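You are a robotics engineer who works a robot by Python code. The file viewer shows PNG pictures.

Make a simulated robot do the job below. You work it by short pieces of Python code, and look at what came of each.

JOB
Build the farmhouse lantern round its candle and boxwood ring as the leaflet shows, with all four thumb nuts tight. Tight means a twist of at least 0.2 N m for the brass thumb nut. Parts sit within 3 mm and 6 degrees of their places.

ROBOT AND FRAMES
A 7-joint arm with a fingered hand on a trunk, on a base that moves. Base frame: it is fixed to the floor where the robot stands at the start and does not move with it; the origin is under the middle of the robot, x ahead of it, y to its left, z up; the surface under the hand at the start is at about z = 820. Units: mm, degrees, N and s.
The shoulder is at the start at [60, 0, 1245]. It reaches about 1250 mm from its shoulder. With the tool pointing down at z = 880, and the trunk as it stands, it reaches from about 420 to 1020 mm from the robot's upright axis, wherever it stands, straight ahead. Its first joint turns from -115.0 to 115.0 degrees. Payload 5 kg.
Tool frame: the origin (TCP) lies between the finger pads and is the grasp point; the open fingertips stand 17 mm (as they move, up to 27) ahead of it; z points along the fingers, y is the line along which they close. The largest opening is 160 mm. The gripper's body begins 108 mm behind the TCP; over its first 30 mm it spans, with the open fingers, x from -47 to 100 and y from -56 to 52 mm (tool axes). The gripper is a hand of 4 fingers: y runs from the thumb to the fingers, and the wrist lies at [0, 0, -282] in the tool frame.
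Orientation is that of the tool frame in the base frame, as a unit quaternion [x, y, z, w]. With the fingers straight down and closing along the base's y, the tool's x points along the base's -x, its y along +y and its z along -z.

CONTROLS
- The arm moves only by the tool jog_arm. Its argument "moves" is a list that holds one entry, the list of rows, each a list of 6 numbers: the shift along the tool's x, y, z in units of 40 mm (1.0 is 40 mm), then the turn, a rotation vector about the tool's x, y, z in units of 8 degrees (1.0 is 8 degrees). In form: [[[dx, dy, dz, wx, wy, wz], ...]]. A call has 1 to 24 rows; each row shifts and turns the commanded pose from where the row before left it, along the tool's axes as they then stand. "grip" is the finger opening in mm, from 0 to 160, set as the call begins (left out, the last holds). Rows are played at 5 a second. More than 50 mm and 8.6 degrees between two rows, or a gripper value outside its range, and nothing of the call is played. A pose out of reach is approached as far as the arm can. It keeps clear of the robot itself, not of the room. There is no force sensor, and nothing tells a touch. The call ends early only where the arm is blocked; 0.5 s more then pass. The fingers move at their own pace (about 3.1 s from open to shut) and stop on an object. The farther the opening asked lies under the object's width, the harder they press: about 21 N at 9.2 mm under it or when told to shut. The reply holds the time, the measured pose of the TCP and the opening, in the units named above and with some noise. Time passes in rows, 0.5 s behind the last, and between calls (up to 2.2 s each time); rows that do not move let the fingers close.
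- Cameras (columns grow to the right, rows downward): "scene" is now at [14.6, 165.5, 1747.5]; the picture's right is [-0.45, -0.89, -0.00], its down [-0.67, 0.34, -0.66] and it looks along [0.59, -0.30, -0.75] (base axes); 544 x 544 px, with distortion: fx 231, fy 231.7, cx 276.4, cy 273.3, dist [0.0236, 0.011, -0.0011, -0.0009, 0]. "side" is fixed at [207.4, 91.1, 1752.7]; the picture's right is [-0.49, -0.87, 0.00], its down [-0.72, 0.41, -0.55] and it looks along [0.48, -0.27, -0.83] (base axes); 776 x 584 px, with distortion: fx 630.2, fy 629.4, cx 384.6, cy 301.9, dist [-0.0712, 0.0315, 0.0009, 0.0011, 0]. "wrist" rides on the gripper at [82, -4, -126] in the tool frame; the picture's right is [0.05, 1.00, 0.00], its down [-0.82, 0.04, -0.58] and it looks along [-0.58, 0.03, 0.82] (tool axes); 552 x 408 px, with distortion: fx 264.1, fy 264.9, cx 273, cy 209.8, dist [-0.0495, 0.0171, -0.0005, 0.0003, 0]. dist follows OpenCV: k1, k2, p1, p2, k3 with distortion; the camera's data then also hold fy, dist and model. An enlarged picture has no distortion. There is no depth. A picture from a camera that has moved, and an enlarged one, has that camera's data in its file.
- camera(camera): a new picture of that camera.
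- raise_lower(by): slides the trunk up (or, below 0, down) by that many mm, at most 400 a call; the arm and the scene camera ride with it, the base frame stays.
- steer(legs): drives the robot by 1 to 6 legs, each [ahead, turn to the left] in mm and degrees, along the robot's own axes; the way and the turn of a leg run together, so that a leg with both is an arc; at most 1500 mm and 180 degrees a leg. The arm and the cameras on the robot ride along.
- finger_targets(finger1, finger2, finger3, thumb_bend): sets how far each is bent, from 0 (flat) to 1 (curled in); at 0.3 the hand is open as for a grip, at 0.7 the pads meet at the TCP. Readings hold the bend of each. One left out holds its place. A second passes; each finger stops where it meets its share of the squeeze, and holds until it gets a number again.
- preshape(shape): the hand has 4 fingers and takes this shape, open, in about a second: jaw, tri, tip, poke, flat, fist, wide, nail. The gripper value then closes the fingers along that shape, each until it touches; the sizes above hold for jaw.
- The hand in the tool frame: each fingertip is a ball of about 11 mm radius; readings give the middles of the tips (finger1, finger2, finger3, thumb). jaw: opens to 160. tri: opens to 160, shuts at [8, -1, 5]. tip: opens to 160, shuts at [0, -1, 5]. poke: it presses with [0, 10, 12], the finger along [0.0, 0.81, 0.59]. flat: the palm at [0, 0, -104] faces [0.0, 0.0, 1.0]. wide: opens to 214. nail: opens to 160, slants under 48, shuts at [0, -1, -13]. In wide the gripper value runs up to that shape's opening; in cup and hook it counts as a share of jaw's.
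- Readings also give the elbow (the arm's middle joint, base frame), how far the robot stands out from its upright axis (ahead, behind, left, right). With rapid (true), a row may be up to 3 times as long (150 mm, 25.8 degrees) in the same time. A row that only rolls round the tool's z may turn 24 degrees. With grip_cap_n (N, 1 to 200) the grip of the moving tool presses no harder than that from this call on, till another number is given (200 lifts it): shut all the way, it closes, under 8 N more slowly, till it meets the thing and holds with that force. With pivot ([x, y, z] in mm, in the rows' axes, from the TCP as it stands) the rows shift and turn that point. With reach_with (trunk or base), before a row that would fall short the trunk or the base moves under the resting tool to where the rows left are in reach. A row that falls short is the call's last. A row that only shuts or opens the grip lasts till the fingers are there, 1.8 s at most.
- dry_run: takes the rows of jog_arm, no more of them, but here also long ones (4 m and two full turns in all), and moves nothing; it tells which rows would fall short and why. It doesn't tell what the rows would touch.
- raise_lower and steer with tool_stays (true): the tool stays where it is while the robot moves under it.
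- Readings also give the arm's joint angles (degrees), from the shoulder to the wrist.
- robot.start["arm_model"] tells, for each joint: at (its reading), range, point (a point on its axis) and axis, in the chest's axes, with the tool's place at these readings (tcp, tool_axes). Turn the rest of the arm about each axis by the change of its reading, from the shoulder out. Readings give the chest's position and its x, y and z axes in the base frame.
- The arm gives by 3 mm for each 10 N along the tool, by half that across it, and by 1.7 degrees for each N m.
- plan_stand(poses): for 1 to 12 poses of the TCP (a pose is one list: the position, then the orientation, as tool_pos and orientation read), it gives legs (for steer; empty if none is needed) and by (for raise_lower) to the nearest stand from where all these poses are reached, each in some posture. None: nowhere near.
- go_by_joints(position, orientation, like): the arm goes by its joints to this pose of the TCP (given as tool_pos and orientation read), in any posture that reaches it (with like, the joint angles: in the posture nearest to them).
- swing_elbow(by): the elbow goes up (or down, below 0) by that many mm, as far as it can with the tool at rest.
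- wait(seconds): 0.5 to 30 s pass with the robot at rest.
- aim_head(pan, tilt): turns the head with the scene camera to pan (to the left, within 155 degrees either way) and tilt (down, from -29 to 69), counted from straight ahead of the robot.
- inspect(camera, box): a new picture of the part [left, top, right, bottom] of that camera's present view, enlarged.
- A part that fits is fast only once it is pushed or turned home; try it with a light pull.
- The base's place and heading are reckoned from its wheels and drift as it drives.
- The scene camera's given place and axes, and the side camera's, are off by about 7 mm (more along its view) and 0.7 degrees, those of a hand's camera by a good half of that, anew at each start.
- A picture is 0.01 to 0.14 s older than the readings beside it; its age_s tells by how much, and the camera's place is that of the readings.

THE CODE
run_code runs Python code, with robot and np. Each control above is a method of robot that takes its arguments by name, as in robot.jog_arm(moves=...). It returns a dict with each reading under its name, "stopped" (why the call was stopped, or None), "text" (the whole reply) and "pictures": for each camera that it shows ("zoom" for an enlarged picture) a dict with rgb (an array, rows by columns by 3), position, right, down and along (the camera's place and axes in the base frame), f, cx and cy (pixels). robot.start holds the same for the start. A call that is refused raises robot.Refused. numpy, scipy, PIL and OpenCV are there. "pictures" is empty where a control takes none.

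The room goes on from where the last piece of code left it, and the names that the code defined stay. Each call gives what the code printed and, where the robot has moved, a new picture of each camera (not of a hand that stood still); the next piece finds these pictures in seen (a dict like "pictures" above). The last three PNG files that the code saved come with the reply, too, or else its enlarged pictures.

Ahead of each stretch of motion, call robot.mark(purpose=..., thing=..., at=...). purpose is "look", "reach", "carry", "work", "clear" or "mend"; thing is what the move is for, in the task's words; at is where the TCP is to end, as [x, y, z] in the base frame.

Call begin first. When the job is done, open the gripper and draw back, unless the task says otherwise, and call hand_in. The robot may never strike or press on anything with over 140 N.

Request:
begin()

```text
The code runs in /workdir/runs/start0.
clock: 0.0
tool_pos: [506.8, -387.2, 1128.6]
orientation: [0.0, 1.0, 0.0, 0.0]
gripper_width: 160.0
shape: jaw
bend: [0.3, 0.3, 0.3, 0.3]
fingertips: [[29.6, 90.4, 7.3], [0.0, 90.7, 7.3], [-30.4, 90.0, 7.7], [0.0, -91.7, 4.6]]
joint angles: [64.0, 24.1, 28.3, 111.2, -15.0, 48.3, -117.7]
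elbow: [184.5, -206.9, 1683.4]
trunk travel left (down, up): [-600.0, 390.0]
robot x, y, heading: [-0.5, 1.1, -0.1]
stands out: [574.0, 310.0, 350.0, 496.0]
chest position: [1.7, -0.8, 1244.7]
chest axes: [[1.0, 0.0, 0.0], [0.0, 1.0, 0.0001], [0.0, -0.0001, 1.0]]
head pan, tilt: [-26.7, 48.8]
at 0 s; pictures: scene, wrist, side
```

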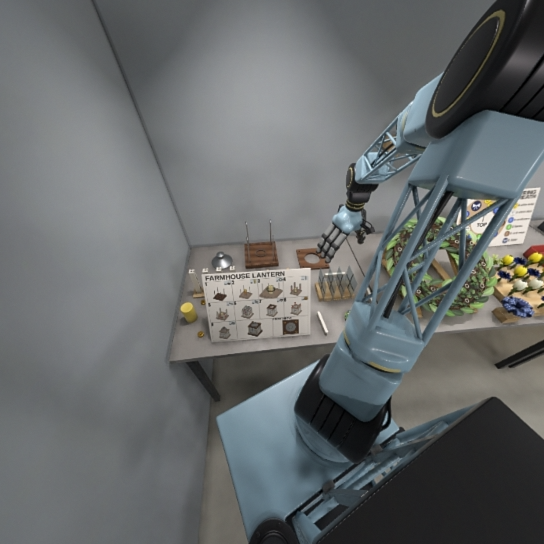

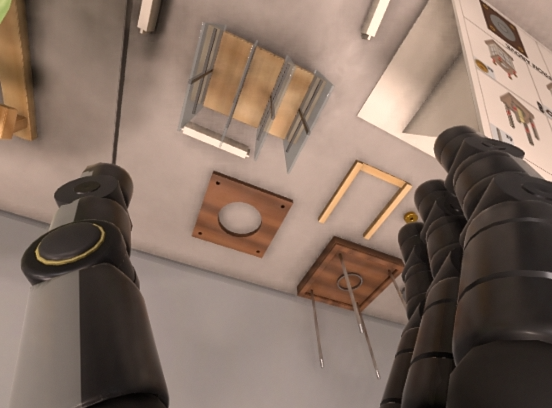

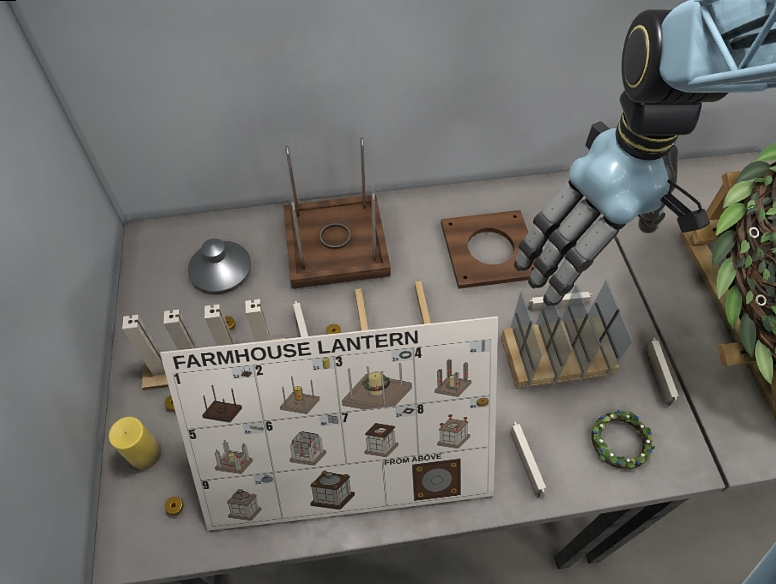

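```python
from PIL import Image
import cv2, json
print(robot.start.keys())
print(robot.start['arm_model'])
def save(p,name):
    Image.fromarray(p['rgb']).save(name)
r=robot.inspect(camera='side',box=[160,310,510,540])
z=r['pictures']['zoom']; print(z['rgb'].shape,{k:v for k,v in z.items() if k!='rgb'})
save(z,'a.png')
r=robot.inspect(camera='side',box=[165,345,335,435]); save(r['pictures']['zoom'],'b.png')
r=robot.inspect(camera='side',box=[330,330,500,430]); save(r['pictures']['zoom'],'c.png')
```

```text
dict_keys(['stopped', 'text', 'clock', 'tool_pos', 'orientation', 'gripper_width', 'shape', 'bend', 'fingertips', 'joint angles', 'elbow', 'trunk travel left (down, up)', 'robot x, y, heading', 'stands out', 'chest position', 'chest axes', 'head pan, tilt', 'pictures', 'arm_model'])
{'at': [64.01, 24.08, 28.31, 111.22, -14.98, 48.27, -117.72], 'range': [[-112.0, 112.0], [-18.0, 155.0], [-147.0, 147.0], [2.0, 147.0], [-164.0, 164.0], [-115.0, 115.0], [-172.0, 172.0]], 'point': [[59.9, 0.1, -99.9], [59.9, 0.1, 0.1], [86.7, -54.8, 136.8], [182.8, -205.1, 440.3], [299.7, -279.1, 373.4], [506.8, -387.9, 164.9], [506.9, -387.8, 94.9]], 'axis': [[0.0, -0.0001, -1.0], [0.8989, 0.4383, 0.0], [0.1788, -0.3667, 0.913], [0.6015, 0.7751, 0.1935], [0.6611, -0.347, -0.6653], [0.4652, 0.8852, 0.0005], [0.0006, 0.0003, -1.0]], 'slides': [False, False, False, False, False, False, False], 'tcp': [507.0, -387.8, -116.8], 'tool_axes': [[-1.0, 0.0001, -0.0006], [0.0001, 1.0, 0.0003], [0.0006, 0.0003, -1.0]]}
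(584, 776, 3) {'position': array([ 207.4,   91.1, 1752.7]), 'right': array([-0.4947, -0.8691,  0.    ]), 'down': array([-0.7236,  0.4118, -0.5539]), 'along': array([ 0.4814, -0.274 , -0.8326]), 'f': 1375.6, 'cx': 499.3, 'cy': 18.3, 'age_s': 0.105}
at 0 s; pictures: a.png, b.png, c.png
```

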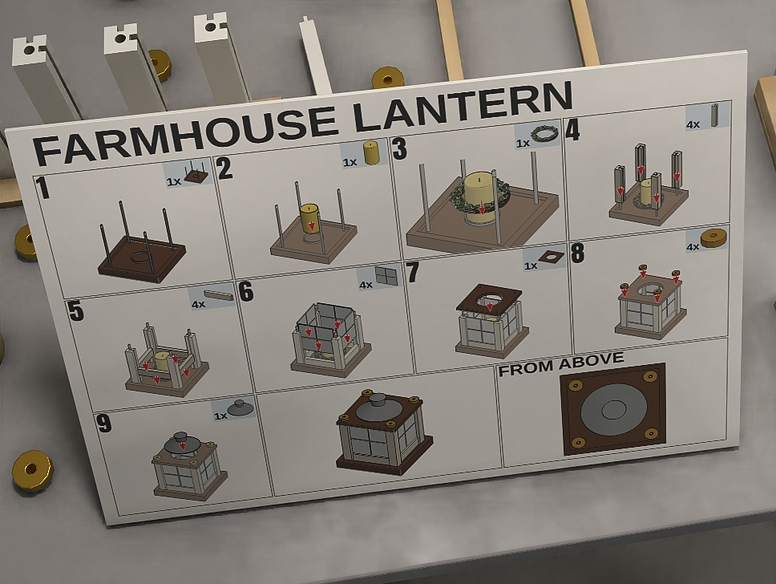

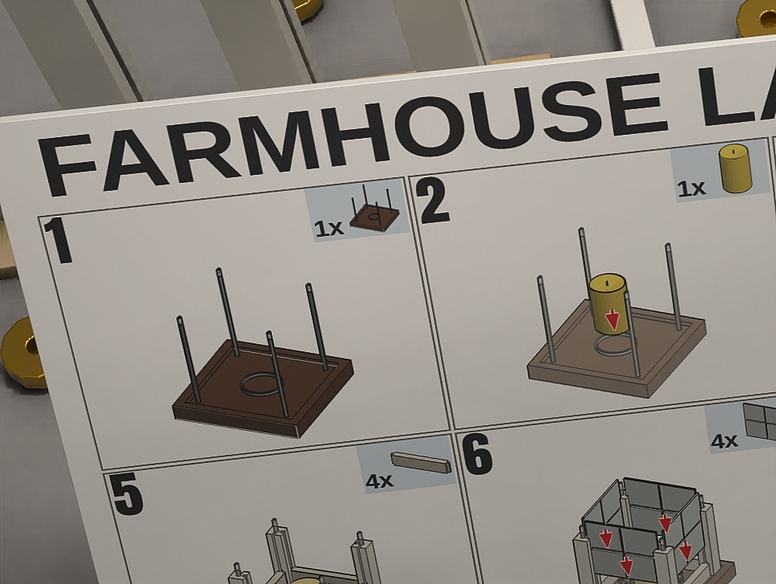

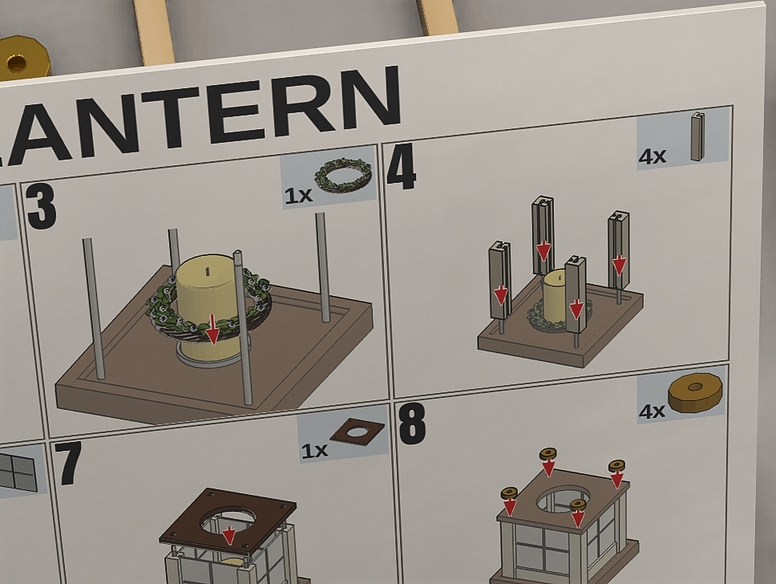

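```python
def zoom(cam,box,name=None):
    r=robot.inspect(camera=cam,box=[int(b) for b in box]); z=r['pictures']['zoom']
    if name: save(z,name)
    return z
zoom('side',[415,345,495,405],'a.png')
zoom('side',[190,420,280,485],'b.png')
zoom('side',[265,410,355,475],'c.png')
```

```text
at 0 s; pictures: a.png, b.png, c.png
```

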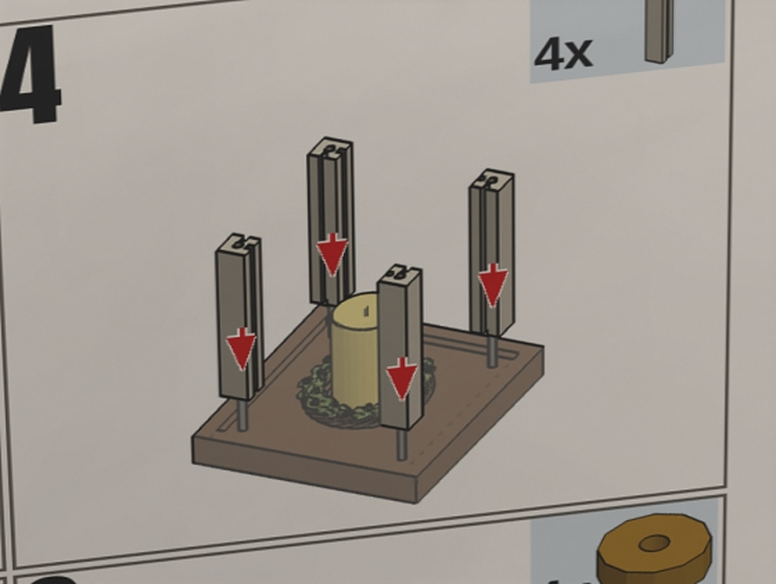

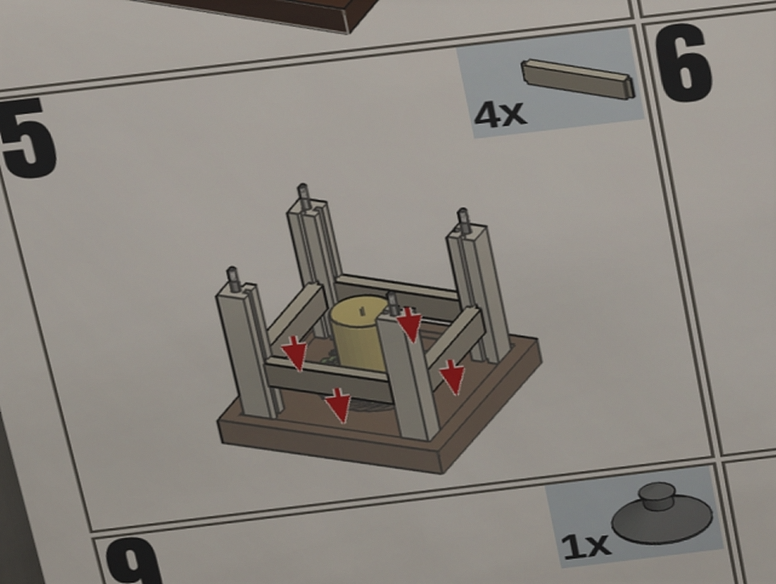

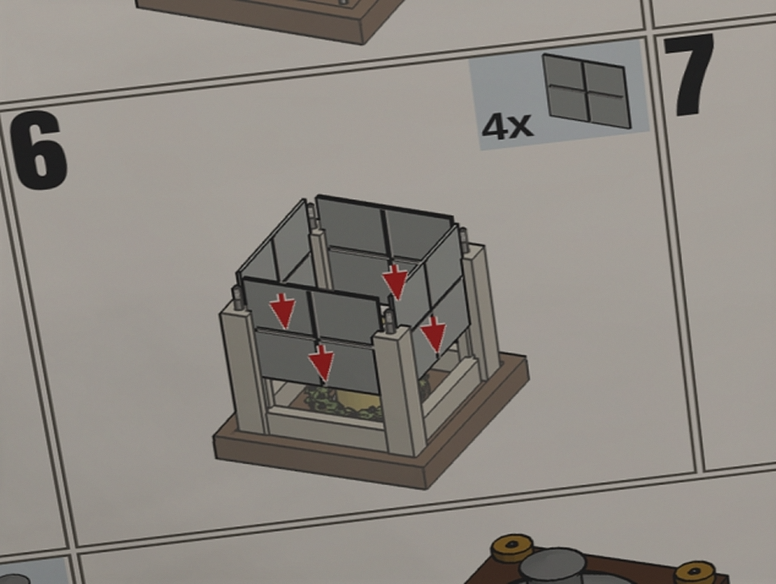

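```python
zoom('side',[340,395,495,470],'a.png')
zoom('side',[195,460,385,530],'b.png')
zoom('side',[385,450,495,510],'c.png')
```

```text
at 0 s; pictures: a.png, b.png, c.png
```

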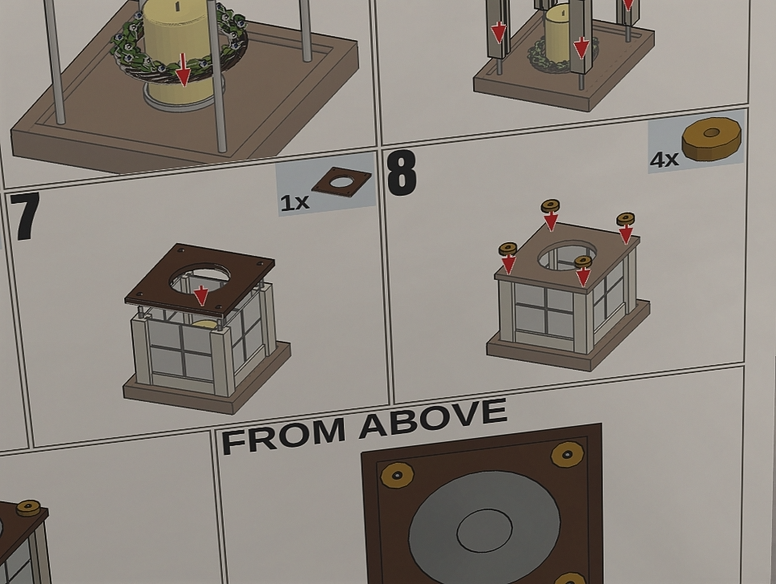

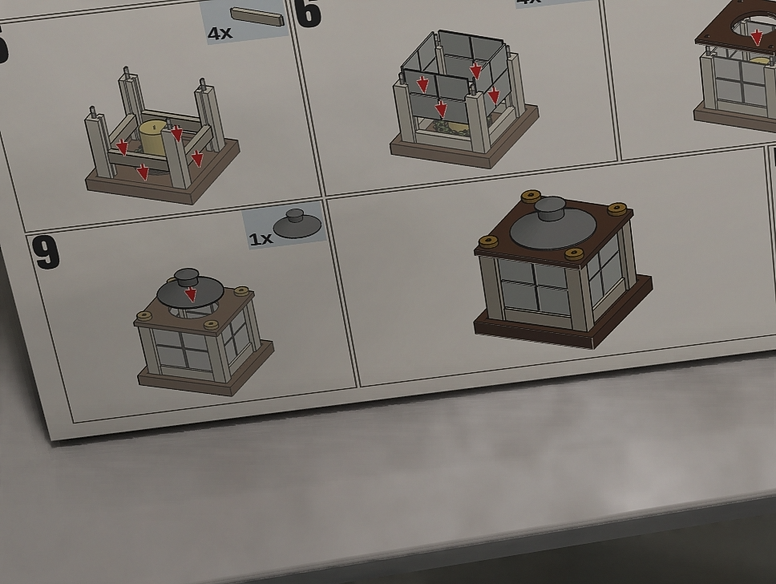

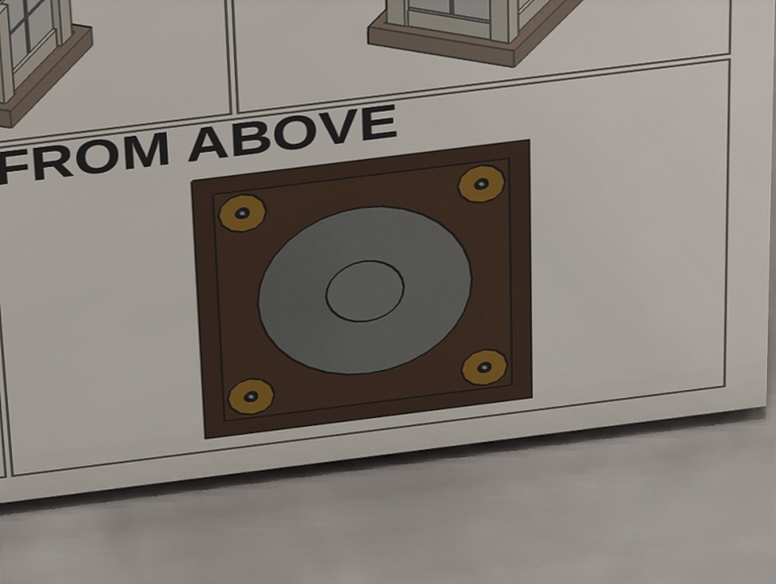

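```python
zoom('side',[110,280,300,420],'a.png')
zoom('side',[250,125,440,300],'b.png')
zoom('side',[490,260,690,410],'c.png')
```

```text
at 0 s; pictures: a.png, b.png, c.png
```

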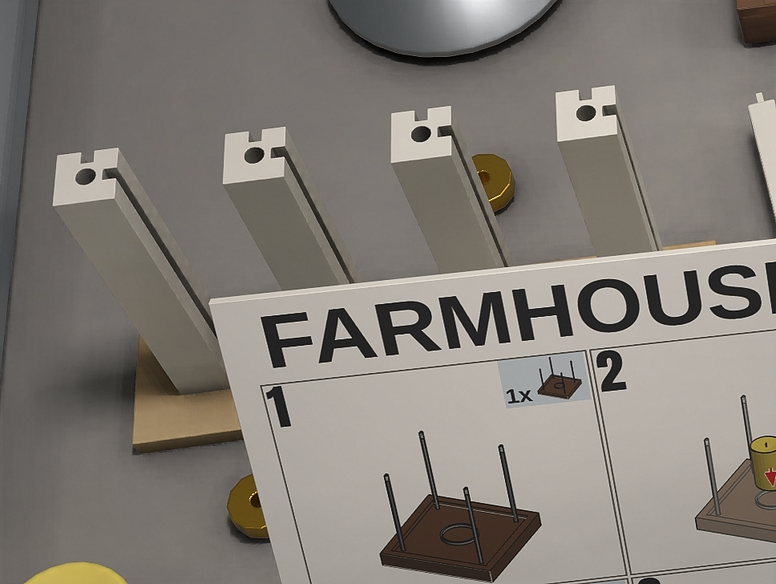

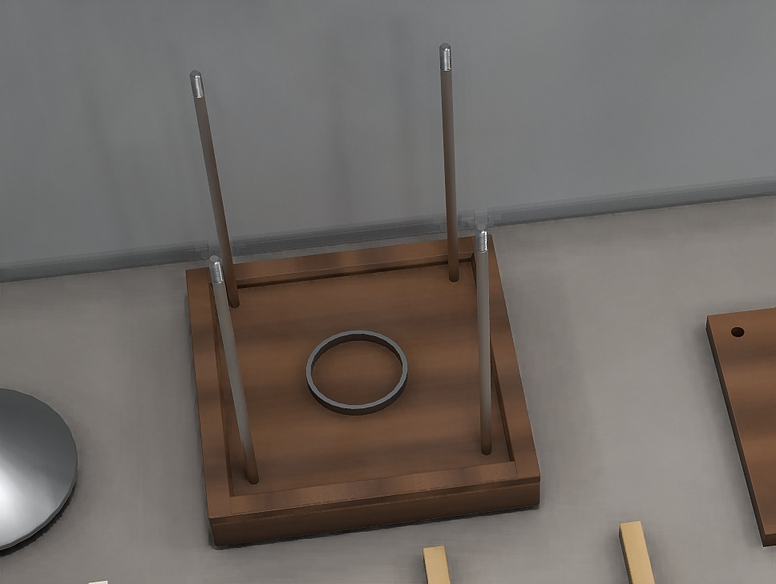

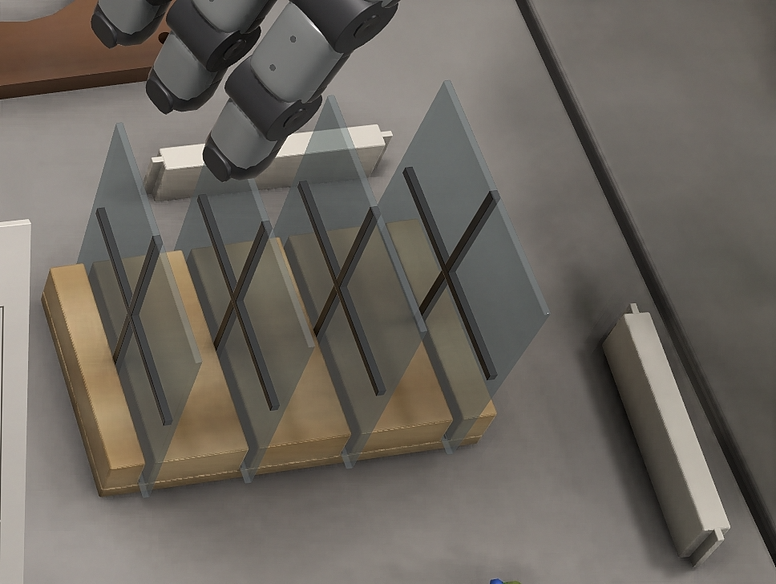

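```python
zoom('wrist',[160,0,460,220],'a.png')
zoom('wrist',[280,140,450,390],'b.png')
zoom('scene',[165,205,385,370],'c.png')
for k,p in robot.start['pictures'].items(): print(k,{a:b for a,b in p.items() if a!='rgb'})
```

```text
scene {'position': array([  14.6,  165.5, 1747.5]), 'right': array([-4.496e-01, -8.932e-01, -1.000e-04]), 'down': array([-0.6723,  0.3384, -0.6584]), 'along': array([ 0.5881, -0.296 , -0.7527]), 'f': 231.0, 'cx': 276.4, 'cy': 273.3, 'fy': 231.7, 'dist': array([ 0.0236,  0.011 , -0.0011, -0.0009,  0.    ]), 'model': 'radial', 'age_s': 0.112}
wrist {'position': array([ 425.7, -392. , 1253.5]), 'right': array([-0.0521,  0.9987,  0.0021]), 'down': array([0.815 , 0.0412, 0.578 ]), 'along': array([ 0.5771,  0.0319, -0.8161]), 'f': 264.1, 'cx': 273.0, 'cy': 209.8, 'fy': 264.9, 'dist': array([-0.0495,  0.0171, -0.0005,  0.0003,  0.    ]), 'model': 'radial', 'age_s': 0.089}
side {'position': array([ 207.4,   91.1, 1752.7]), 'right': array([-0.4947, -0.8691,  0.    ]), 'down': array([-0.7236,  0.4118, -0.5539]), 'along': array([ 0.4814, -0.274 , -0.8326]), 'f': 630.2, 'cx': 384.6, 'cy': 301.9, 'fy': 629.4, 'dist': array([-0.0712,  0.0315,  0.0009,  0.0011,  0.    ]), 'model': 'radial', 'age_s': 0.105}
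at 0 s; pictures: a.png, b.png, c.png
```

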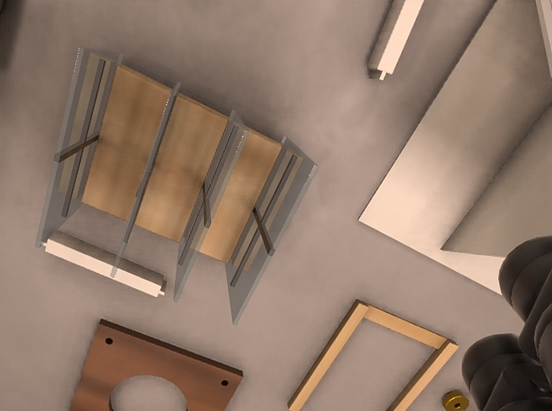

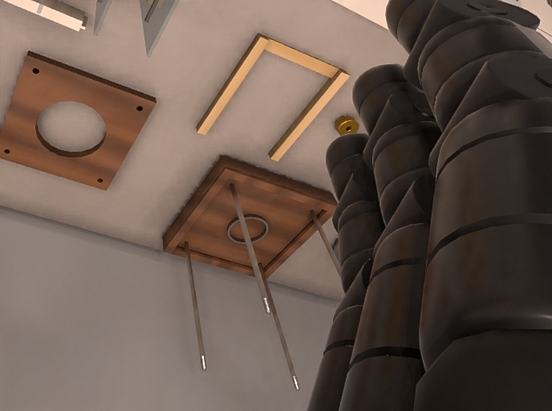

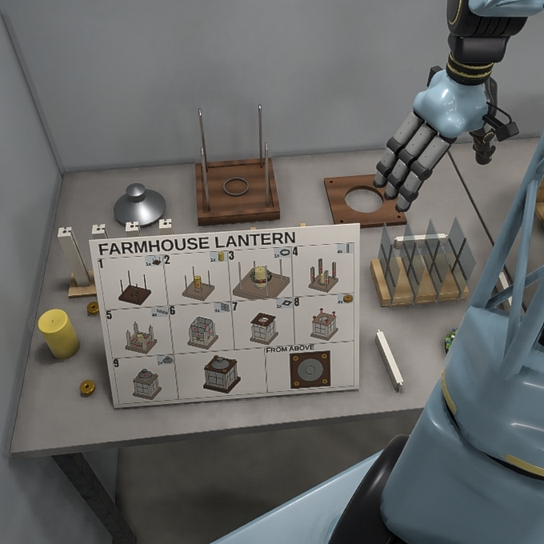

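```python
from scipy.spatial.transform import Rotation as Rot
from scipy.optimize import least_squares
np.set_printoptions(precision=2,suppress=True,linewidth=160)
def Kof(p): return np.array([[p['f'],0,p['cx']],[0,p.get('fy',p['f']),p['cy']],[0,0,1.]])
def Rof(p):
    R=np.array([p['right'],p['down'],p['along']],float)
    u,s,vt=np.linalg.svd(R); return u@vt
def ray(p,uv):
    d=np.array(p['dist'],float) if 'dist' in p else np.zeros(5)
    n=cv2.undistortPoints(np.array(uv,float).reshape(1,1,2),Kof(p),d).ravel()
    v=Rof(p).T@np.array([n[0],n[1],1.]); return np.array(p['position'],float),v/np.linalg.norm(v)
def atz(p,uv,z):
    o,v=ray(p,uv); return o+v*(z-o[2])/v[2]
def proj(p,X):
    X=np.array(X,float).reshape(-1,3)
    c=(X-np.array(p['position']))@Rof(p).T
    d=np.array(p['dist'],float) if 'dist' in p else np.zeros(5)
    uv,_=cv2.projectPoints(c,np.zeros(3),np.zeros(3),Kof(p),d); uv=uv.reshape(-1,2)
    return uv[0] if len(uv)==1 else uv
def tri(obs):
    A=np.zeros((3,3));b=np.zeros(3);L=[]
    for p,uv in obs:
        o,v=ray(p,uv);M=np.eye(3)-np.outer(v,v);A+=M;b+=M@o;L.append((o,M))
    X=np.linalg.solve(A,b); return X,[float(np.linalg.norm(M@(X-o)).round(1)) for o,M in L]
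S0=robot.start['pictures']['side'];W0=robot.start['pictures']['wrist'];C0=robot.start['pictures']['scene']
for n,uv in dict(candle=(141,455),nut1=(174,506),nut2=(171,405),nut3=(229,323),nut4=(334,329),ring=(622,440),rail1=(528,460),rail2=(662,372),rail3=(560,302),rail4=(299,315),cap=(219,266),base=(336,240),top=(490,247),post1=(152,376),leafL=(208,529),leafR=(494,497),tabFL=(92,584),tabFR=(724,489),tabBL=(124,222),tabBR=(590,172)).items():
    print(n,atz(S0,uv,820))
zs_base=zoom('side',[250,125,440,300]); zw_base=zoom('wrist',[280,140,450,390])
print({k:v for k,v in zs_base.items() if k!='rgb'})
for a,b in [((195,72),(296,388)),((445,45),(203,368)),((484,231),(268,312))]:
    print(tri([(zs_base,a),(zw_base,b)]))
for a,b in [((454,279),(187,244)),((486,453),(233,185)),((252,481),(313,212)),((234,304),(261,267))]:
    print(tri([(zs_base,a),(zw_base,b)]))
zoom('side',[290,270,440,350],'a.png')
zoom('side',[490,390,690,510],'b.png')
zoom('side',[90,380,220,530],'c.png')
```

```text
candle [685.76 253.31 820.  ]
nut1 [585.45 234.8  820.  ]
nut2 [743.49 183.76 820.  ]
nut3 [842.72  42.38 820.  ]
nut4 [ 740.99 -111.92  820.  ]
ring [ 336.78 -410.34  820.  ]
rail1 [ 384.96 -262.66  820.  ]
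rail2 [ 394.53 -549.65  820.  ]
rail3 [ 591.66 -487.96  820.  ]
rail4 [797.02 -71.51 820.  ]
cap [968.82  12.02 820.  ]
base [ 915.75 -205.53  820.  ]
top [ 756.66 -450.91  820.  ]
post1 [809.54 194.27 820.  ]
leafL [529.49 202.61 820.  ]
leafR [ 364.14 -184.68  820.  ]
tabFL [537.56 373.96 820.  ]
tabFR [ 197.91 -493.3   820.  ]
tabBL [1165.77  137.03  820.  ]
tabBR [ 818.18 -748.9   820.  ]
{'position': array([ 207.4,   91.1, 1752.7]), 'right': array([-0.49, -0.87,  0.  ]), 'down': array([-0.72,  0.41, -0.55]), 'along': array([ 0.48, -0.27, -0.83]), 'f': 2078.1, 'cx': 520.3, 'cy': 589.8, 'age_s': 0.105}
(array([ 973.12, -157.92, 1032.4 ]), [0.6, 0.6])
(array([ 930.11, -276.37, 1031.17]), [0.5, 0.5])
(array([ 809.79, -232.14, 1031.44]), [0.4, 0.4])
(array([ 925.1 , -273.97,  865.04]), [0.8, 0.8])
(array([ 809.02, -230.05,  861.27]), [0.1, 0.1])
(array([ 852.84, -111.84,  863.03]), [0.1, 0.1])
(array([ 967.98, -156.34,  868.49]), [1.5, 1.5])
at 0 s; pictures: a.png, b.png, c.png
```

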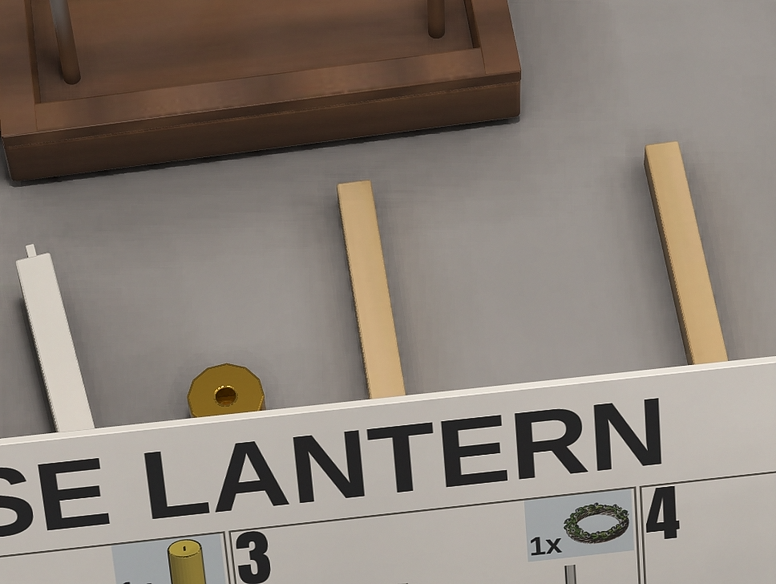

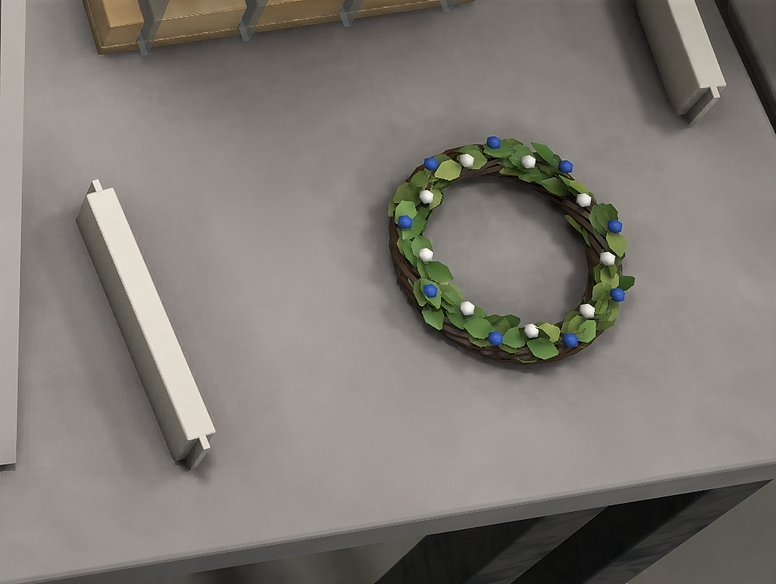

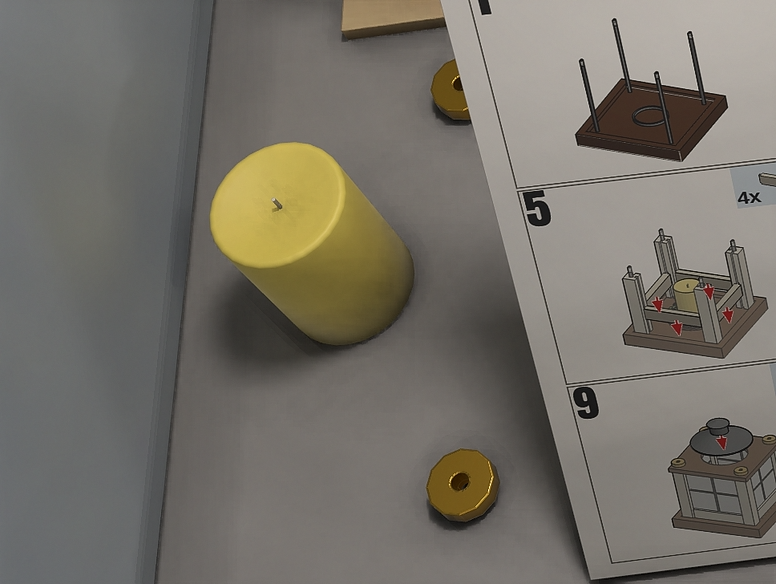

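```python
import time
t=time.time()
for i in range(5):
    r=robot.camera(camera='wrist'); p=r['pictures']['wrist']
    print(list(r.keys()) if i==0 else '', p['position'],np.array2string(p['along'],precision=4),np.array2string(p['right'],precision=4))
print(r['text']); print(time.time()-t)
print([m for m in dir(robot) if not m.startswith('_')])
zoom('side',[430,195,550,295],'a.png')
zoom('side',[175,225,265,300],'b.png')
zoom('wrist',[180,155,310,270],'c.png')
```

```text
['stopped', 'text', 'taken', 'pictures'] [ 425.7 -392.  1253.5] [ 0.5771  0.0319 -0.8161] [-0.0521  0.9987  0.0021]
 [ 425.7 -392.  1253.5] [ 0.5771  0.0319 -0.8161] [-0.0521  0.9987  0.0021]
 [ 425.7 -392.  1253.5] [ 0.5771  0.0319 -0.8161] [-0.0521  0.9987  0.0021]
 [ 425.7 -392.  1253.5] [ 0.5771  0.0319 -0.8161] [-0.0521  0.9987  0.0021]
 [ 425.7 -392.  1253.5] [ 0.5771  0.0319 -0.8161] [-0.0521  0.9987  0.0021]
taken
3.2556934356689453
['Refused', 'start']
at 0 s; pictures: a.png, b.png, c.png
```

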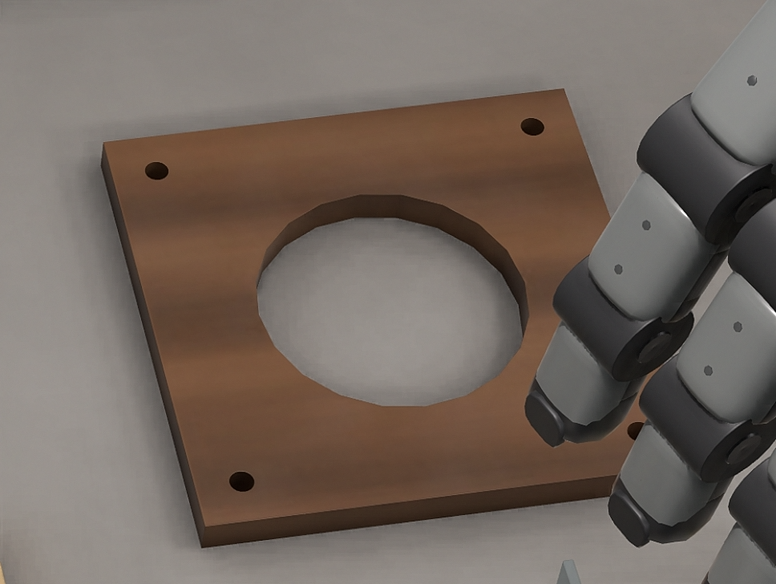

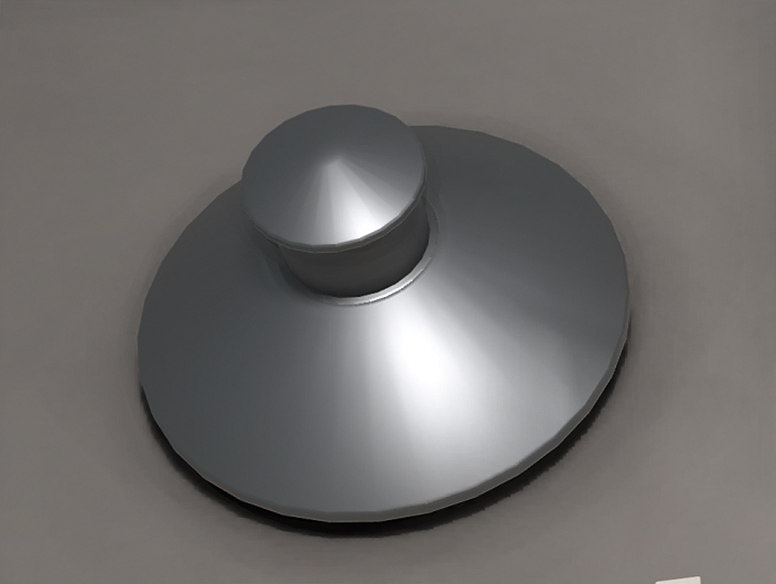

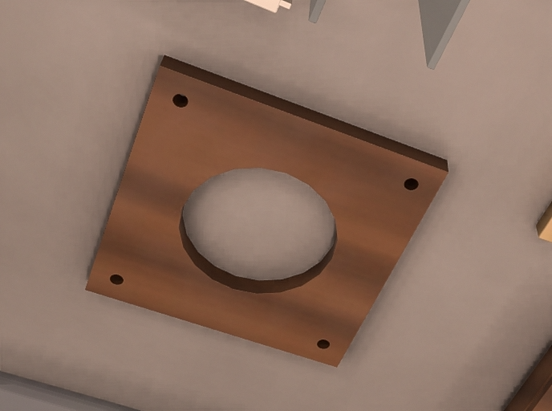

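```python
import pickle,os
SZ={'side':(776,584),'wrist':(552,408),'scene':(544,544)}
def mosaic(cam,box,mag=6.0):
    W,H=SZ[cam]; tw,th=W/mag,H/mag
    x0,y0,x1,y1=box
    x0=max(0,x0);y0=max(0,y0);x1=min(W,x1);y1=min(H,y1)
    nx=max(1,int(np.ceil((x1-x0-tw)/(tw*0.85)))+1); ny=max(1,int(np.ceil((y1-y0-th)/(th*0.85)))+1)
    xs=np.linspace(x0,x1-tw,nx) if nx>1 else [np.clip((x0+x1-tw)/2,0,W-tw)]
    ys=np.linspace(y0,y1-th,ny) if ny>1 else [np.clip((y0+y1-th)/2,0,H-th)]
    T=[]
    for y in ys:
        for x in xs:
            T.append(zoom(cam,[max(0,int(x)),max(0,int(y)),min(W,int(x)+int(round(tw))),min(H,int(y)+int(round(th)))]))
    if len(T)==1: 
        T[0]['cam']=cam; return T[0]
    f=float(np.median([t['f'] for t in T]))
    lo=np.min([[(0-t['cx'])/t['f']*f,(0-t['cy'])/t['f']*f] for t in T],0)
    hi=np.max([[(t['rgb'].shape[1]-t['cx'])/t['f']*f,(t['rgb'].shape[0]-t['cy'])/t['f']*f] for t in T],0)
    w,h=(hi-lo).astype(int); acc=np.zeros((h,w,3),np.float32); wt=np.zeros((h,w),np.float32)
    for t in T:
        s=f/t['f']; hh,ww=t['rgb'].shape[:2]
        ox,oy=-t['cx']*s-lo[0],-t['cy']*s-lo[1]
        X0,Y0=max(0,int(ox)),max(0,int(oy)); X1,Y1=min(w,int(ox+ww*s)+2),min(h,int(oy+hh*s)+2)
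        M=np.array([[s,0,ox-X0],[0,s,oy-Y0]])
        wy=np.minimum(np.arange(hh),np.arange(hh)[::-1]).clip(0,30);wx=np.minimum(np.arange(ww),np.arange(ww)[::-1]).clip(0,30)
        m=cv2.warpAffine((np.outer(wy,wx)).astype(np.float32),M,(X1-X0,Y1-Y0))
        im=cv2.warpAffine(t['rgb'].astype(np.float32),M,(X1-X0,Y1-Y0),flags=cv2.INTER_CUBIC,borderMode=cv2.BORDER_REPLICATE)
        acc[Y0:Y1,X0:X1]+=im*m[...,None]; wt[Y0:Y1,X0:X1]+=m
    out={k:T[0][k] for k in ('position','right','down','along')}
    out.update(rgb=(acc/np.maximum(wt,1e-3)[...,None]).clip(0,255).astype(np.uint8),f=f,cx=-lo[0],cy=-lo[1],cam=cam)
    return out
t=time.time()
MS=mosaic('side',[60,100,776,584]); print(MS['rgb'].shape,MS['f'],time.time()-t)
MW=mosaic('wrist',[0,0,552,408]); print(MW['rgb'].shape,MW['f'],time.time()-t)
MC=mosaic('scene',[150,190,400,380]); print(MC['rgb'].shape,MC['f'],time.time()-t)
def crop(p,box,s=1.0):
    x0,y0,x1,y1=[int(v) for v in box]
    M=np.array([[s,0,-x0*s],[0,s,-y0*s]],float)
    src=p['rgb']
    if s<0.7: src=cv2.GaussianBlur(src,(0,0),0.4/s)
    q=dict(p); q['rgb']=cv2.warpAffine(src,M,(int((x1-x0)*s),int((y1-y0)*s)),flags=cv2.INTER_CUBIC)
    q['f']=p['f']*s; q['cx']=(p['cx']-x0)*s; q['cy']=(p['cy']-y0)*s
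    if 'fy' in p: q['fy']=p['fy']*s
    return q
def around(p,X,half_mm,size=500):
    uv=proj(p,X); d=(np.array(X)-p['position'])@Rof(p)[2]; h=half_mm*p['f']/d
    return crop(p,[uv[0]-h,uv[1]-h,uv[0]+h,uv[1]+h],size/(2*h))
save(crop(MS,[0,0,MS['rgb'].shape[1],MS['rgb'].shape[0]],0.3),'a.png')
save(crop(MW,[0,0,MW['rgb'].shape[1],MW['rgb'].shape[0]],0.35),'b.png')
save(crop(MC,[0,0,MC['rgb'].shape[1],MC['rgb'].shape[0]],0.7),'c.png')
```

```text
(2913, 4303, 3) 3683.3 51.694623947143555
(2413, 3268, 3) 1507.1 83.17529630661011
(1134, 1491, 3) 1385.8 92.30957174301147
at 0 s; pictures: a.png, b.png, c.png
```

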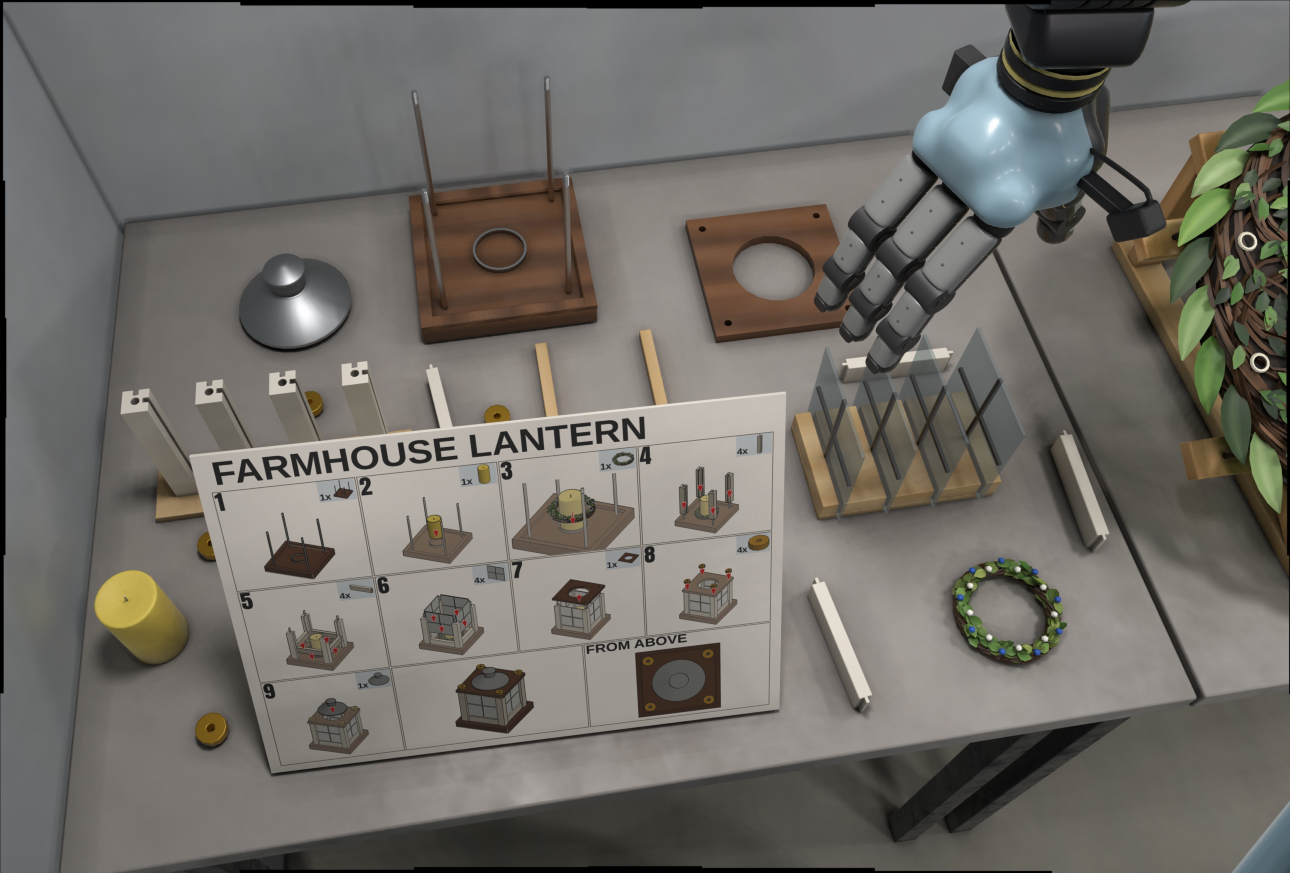

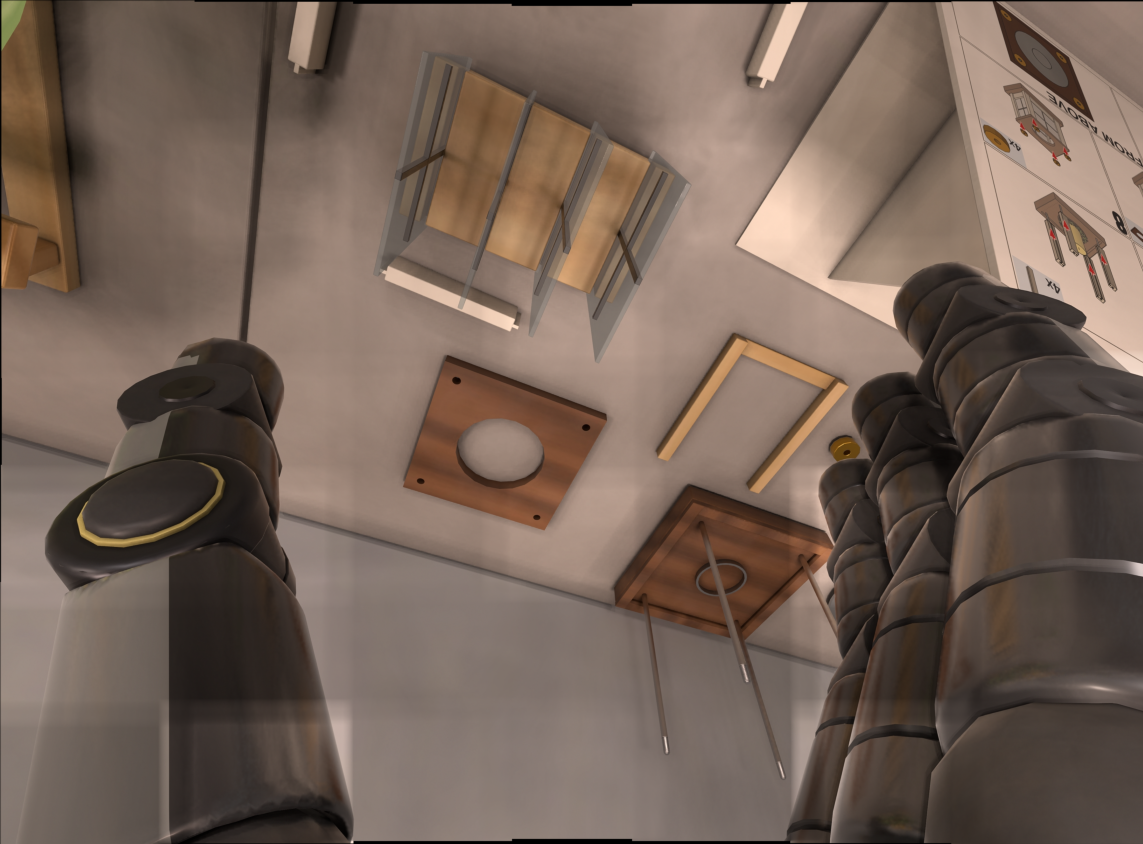

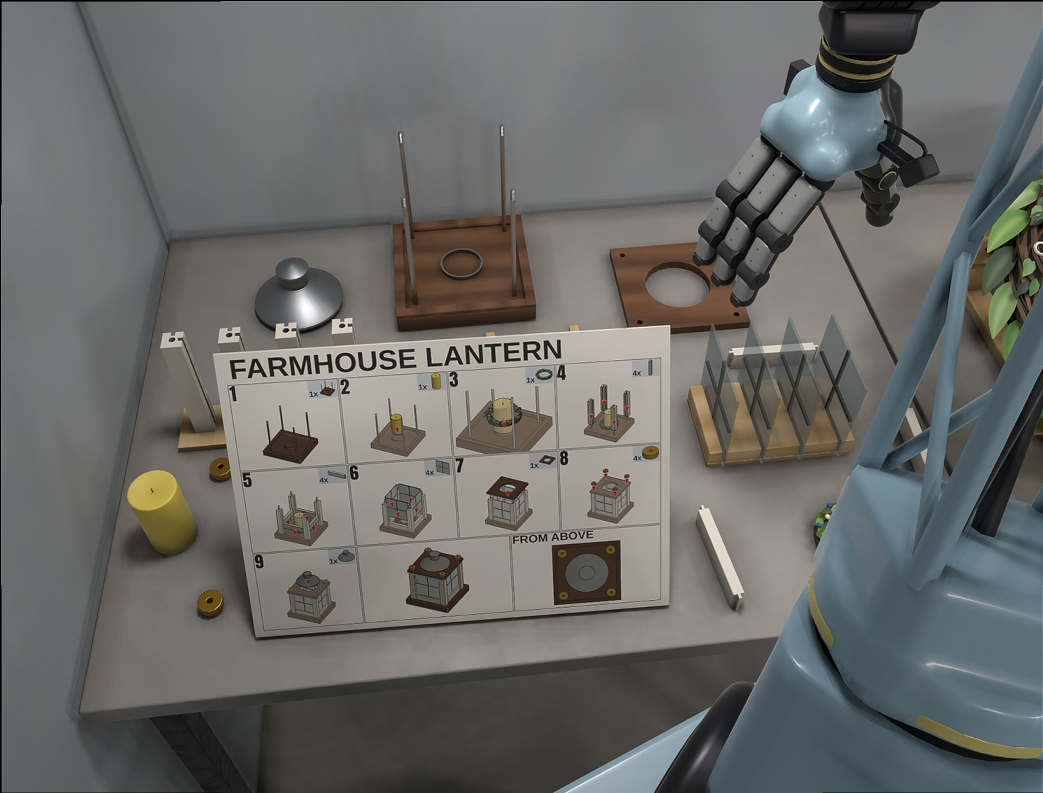

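```python
def sc(p,s): 
    q={k:v for k,v in p.items() if k!='rgb'}; q['f']=p['f']*s;q['cx']=p['cx']*s;q['cy']=p['cy']*s; return q
s_,w_,c_=sc(MS,.3),sc(MW,.35),sc(MC,.7)
PT={ # side, wrist, scene
'rodBL':((414.5,91),(783,777),(400.5,131)),
'rodBR':((547,76),(667,753),(501.5,125)),
'rodFR':((567,174),(746.5,682),(512.5,189)),
'rodFL':((424.5,188),None,(405,198)),
'holeBL':((702,229),(536.5,517),(622,255.5)),
'holeBR':((816,215.5),(420.5,481),None),
'holeFL':((727.5,323),(586,427.5),(637,319.5)),
'holeFR':(None,(456.5,380.5),(737,313.5)),
'cup':((499.5,248.5),(721,578.5),(461,262.5)),
'nut4':((497,414),(846,452),None),
'leafTL':((191,455),None,(213,353)),
'leafTR':((785.5,392.5),None,(670,325)),
'leafBL':((272,772),None,(256,637)),
'leafBR':((779,709),None,(668,605)),
'wick':((125,598),None,(152,489)),
'nut1':((210.5,728),None,(209,600)),
'post1':((138,399),None,(174,339)),
'post2':((211,390),None,(230,334)),
'post3':((284,380.5),None,(287,330)),
'post4':((355,371),None,(343,325)),
'cap':((284,267),None,(292,266)),
'baseFRt':((596,307),(693,501),(536,305)),
'baseBRt':((575,178),(615,604),(524,215)),
'pane1far':((826,348),(597,362),(713,316)),
'pane4far':((977,329),(377,275),(831,315)),
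'pane4near':((1025,437),(425,52),(868,395)),
}
for k,v in PT.items():
    ob=[(p,uv) for p,uv in zip((s_,w_,c_),v) if uv is not None]
    print(k,*tri(ob))
```

```text
rodBL [ 977.14 -151.71 1025.49] [9.1, 5.1, 12.5]
rodBR [ 934.7  -270.84 1024.13] [9.0, 5.8, 13.3]
rodFR [ 816.56 -227.1  1022.66] [8.4, 5.1, 11.5]
rodFL [ 944.46 -135.17  937.47] [7.5, 7.5]
holeBL [ 835.61 -402.46  826.67] [9.4, 5.4, 11.7]
holeBR [ 778.05 -519.57  847.52] [0.4, 0.4]
holeFL [ 717.67 -356.9   825.6 ] [9.4, 1.9, 9.3]
holeFR [ 685.75 -485.83  800.12] [1.9, 1.9]
cup [ 899.41 -188.41  851.68] [10.3, 4.5, 12.4]
nut4 [ 722.74 -104.55  847.88] [1.7, 1.7]
leafTL [ 705.11  155.   1029.19] [6.3, 6.3]
leafTR [ 513.87 -245.52 1062.93] [6.0, 6.0]
leafBL [557.09 218.14 741.13] [5.5, 5.5]
leafBR [ 374.57 -192.34  776.23] [5.8, 5.8]
wick [732.76 267.52 826.77] [5.4, 5.4]
nut1 [616.88 251.47 751.57] [5.9, 5.9]
post1 [881.06 189.58 890.59] [6.4, 6.4]
post2 [850.49 128.14 899.5 ] [6.8, 6.8]
post3 [826.68  66.36 899.79] [6.8, 6.8]
post4 [799.52   5.92 905.76] [6.5, 6.5]
cap [1055.12    8.35  782.39] [8.2, 8.2]
baseFRt [ 786.76 -241.88  846.99] [8.6, 4.1, 10.1]
baseBRt [ 944.95 -305.5   855.36] [9.5, 5.8, 13.1]
pane1far [ 585.72 -362.7   947.62] [4.5, 1.4, 5.4]
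pane4far [ 542.4  -503.26  927.41] [7.1, 1.3, 7.8]
pane4near [ 428.95 -459.92  933.24] [7.1, 3.1, 7.6]
at 0 s; pictures: none, as the robot has not moved
```

```python
CAL={'side':np.zeros(6),'scene':np.zeros(6),'wrist':np.zeros(6)}
def cal(p,c=None):
    """picture with mount correction (camera axes: mm, deg)"""
    if p.get('calib') : return p
    c=CAL[p['cam']] if c is None else c
    R=Rof(p); q=dict(p); q['position']=np.array(p['position'])+R.T@c[:3]
    R2=(R.T@Rot.from_rotvec(np.radians(c[3:])).as_matrix()).T
    q['right'],q['down'],q['along']=R2; q['calib']=True; return q
def pj(p,X):
    c=(np.array(X,float)-p['position'])@np.array([p['right'],p['down'],p['along']]).T
    return np.stack([p['f']*c[...,0]/c[...,2]+p['cx'],p['f']*c[...,1]/c[...,2]+p['cy']],-1)
names=[k for k in PT if k not in('pane1far','pane4far','pane4near')]
X0=np.array([tri([(p,uv) for p,uv in zip((s_,w_,c_),PT[k]) if uv is not None])[0] for k in names])
def res(x):
    C={'side':x[:6],'wrist':x[6:12],'scene':x[12:18]}; X=dict(zip(names,x[18:].reshape(-1,3)))
    P=[cal(p,C[p['cam']]) for p in (s_,w_,c_)]; r=[]
    for k in names:
        for p,uv in zip(P,PT[k]):
            if uv is not None: r+=list((pj(p,X[k])-uv)/0.7)
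    r+=list(x[:3]/[4,4,7])+list(x[3:6]/.45)+list(x[6:9]/[2.2,2.2,4])+list(x[9:12]/.25)+list(x[12:15]/[4,4,7])+list(x[15:18]/.45)
    for g in (['rodBL','rodBR','rodFR','rodFL'],['holeBL','holeBR','holeFR','holeFL'],['post1','post2','post3','post4'],['leafTL','leafTR'],['leafBL','leafBR'],['baseFRt','baseBRt'],['nut1','nut4']):
        z=np.array([X[k][2] for k in g]); r+=list((z-z.mean())/0.2)
    d=[np.linalg.norm(X[g[i]]-X[g[(i+1)%4]]) for g in (['rodBL','rodBR','rodFR','rodFL'],['holeBL','holeBR','holeFR','holeFL']) for i in range(4)]
    r+=list((d-np.mean(d))/0.3)
    return np.array(r)
s=least_squares(res,np.r_[np.zeros(18),X0.ravel()],loss='soft_l1')
print(s.cost,s.x[:18].reshape(3,6))
TH=np.radians(-21.0); A_=np.array([np.cos(TH),np.sin(TH),0]);L_=np.array([-np.sin(TH),np.cos(TH),0])
for k,X in zip(names,s.x[18:].reshape(-1,3)): print(k,X,'a,l',round(X@A_,1),round(X@L_,1))
CAL['side'],CAL['wrist'],CAL['scene']=s.x[:6].copy(),s.x[6:12].copy(),s.x[12:18].copy()
```

```text
23.64229477276643 [[ 0.47 -0.49 -6.2  -0.2  -0.14 -0.39]
 [ 1.02  0.22  4.15  0.23 -0.11  0.2 ]
 [ 6.   -0.27 -0.89  0.54  0.22  0.15]]
rodBL [ 979.06 -155.6  1025.57] a,l 969.8 205.6
rodBR [ 934.76 -274.7  1025.59] a,l 971.1 78.5
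rodFR [ 815.32 -231.1  1025.53] a,l 844.0 76.4
rodFL [ 859.71 -112.01 1025.57] a,l 842.7 203.5
holeBL [ 827.73 -402.62  838.69] a,l 917.0 -79.2
holeBR [ 782.69 -521.49  838.73] a,l 917.6 -206.4
holeFL [ 708.93 -357.65  838.75] a,l 790.0 -79.8
holeFR [ 663.8  -476.55  838.75] a,l 790.5 -207.0
cup [ 896.6  -192.23  856.37] a,l 905.9 141.8
nut4 [ 725.54 -102.42  840.22] a,l 714.0 164.4
leafTL [ 656.98  149.07 1090.52] a,l 559.9 374.6
leafTR [ 499.43 -237.17 1090.52] a,l 551.3 -42.4
leafBL [518.71 206.2  829.49] a,l 410.4 378.4
leafBR [ 360.42 -181.14  829.5 ] a,l 401.4 -39.9
wick [674.43 250.75 916.06] a,l 539.8 475.8
nut1 [572.83 236.66 840.22] a,l 450.0 426.2
post1 [803.55 179.68 980.74] a,l 685.8 455.7
post2 [782.93 124.29 980.74] a,l 686.4 396.6
post3 [761.84  68.   980.74] a,l 686.9 336.5
post4 [741.67  12.27 980.74] a,l 688.0 277.2
cap [952.75  17.33 892.16] a,l 883.3 357.6
baseFRt [ 780.47 -244.59  856.97] a,l 816.3 51.3
baseBRt [ 944.97 -309.52  857.05] a,l 993.1 49.7
at 0 s; pictures: none, as the robot has not moved
```

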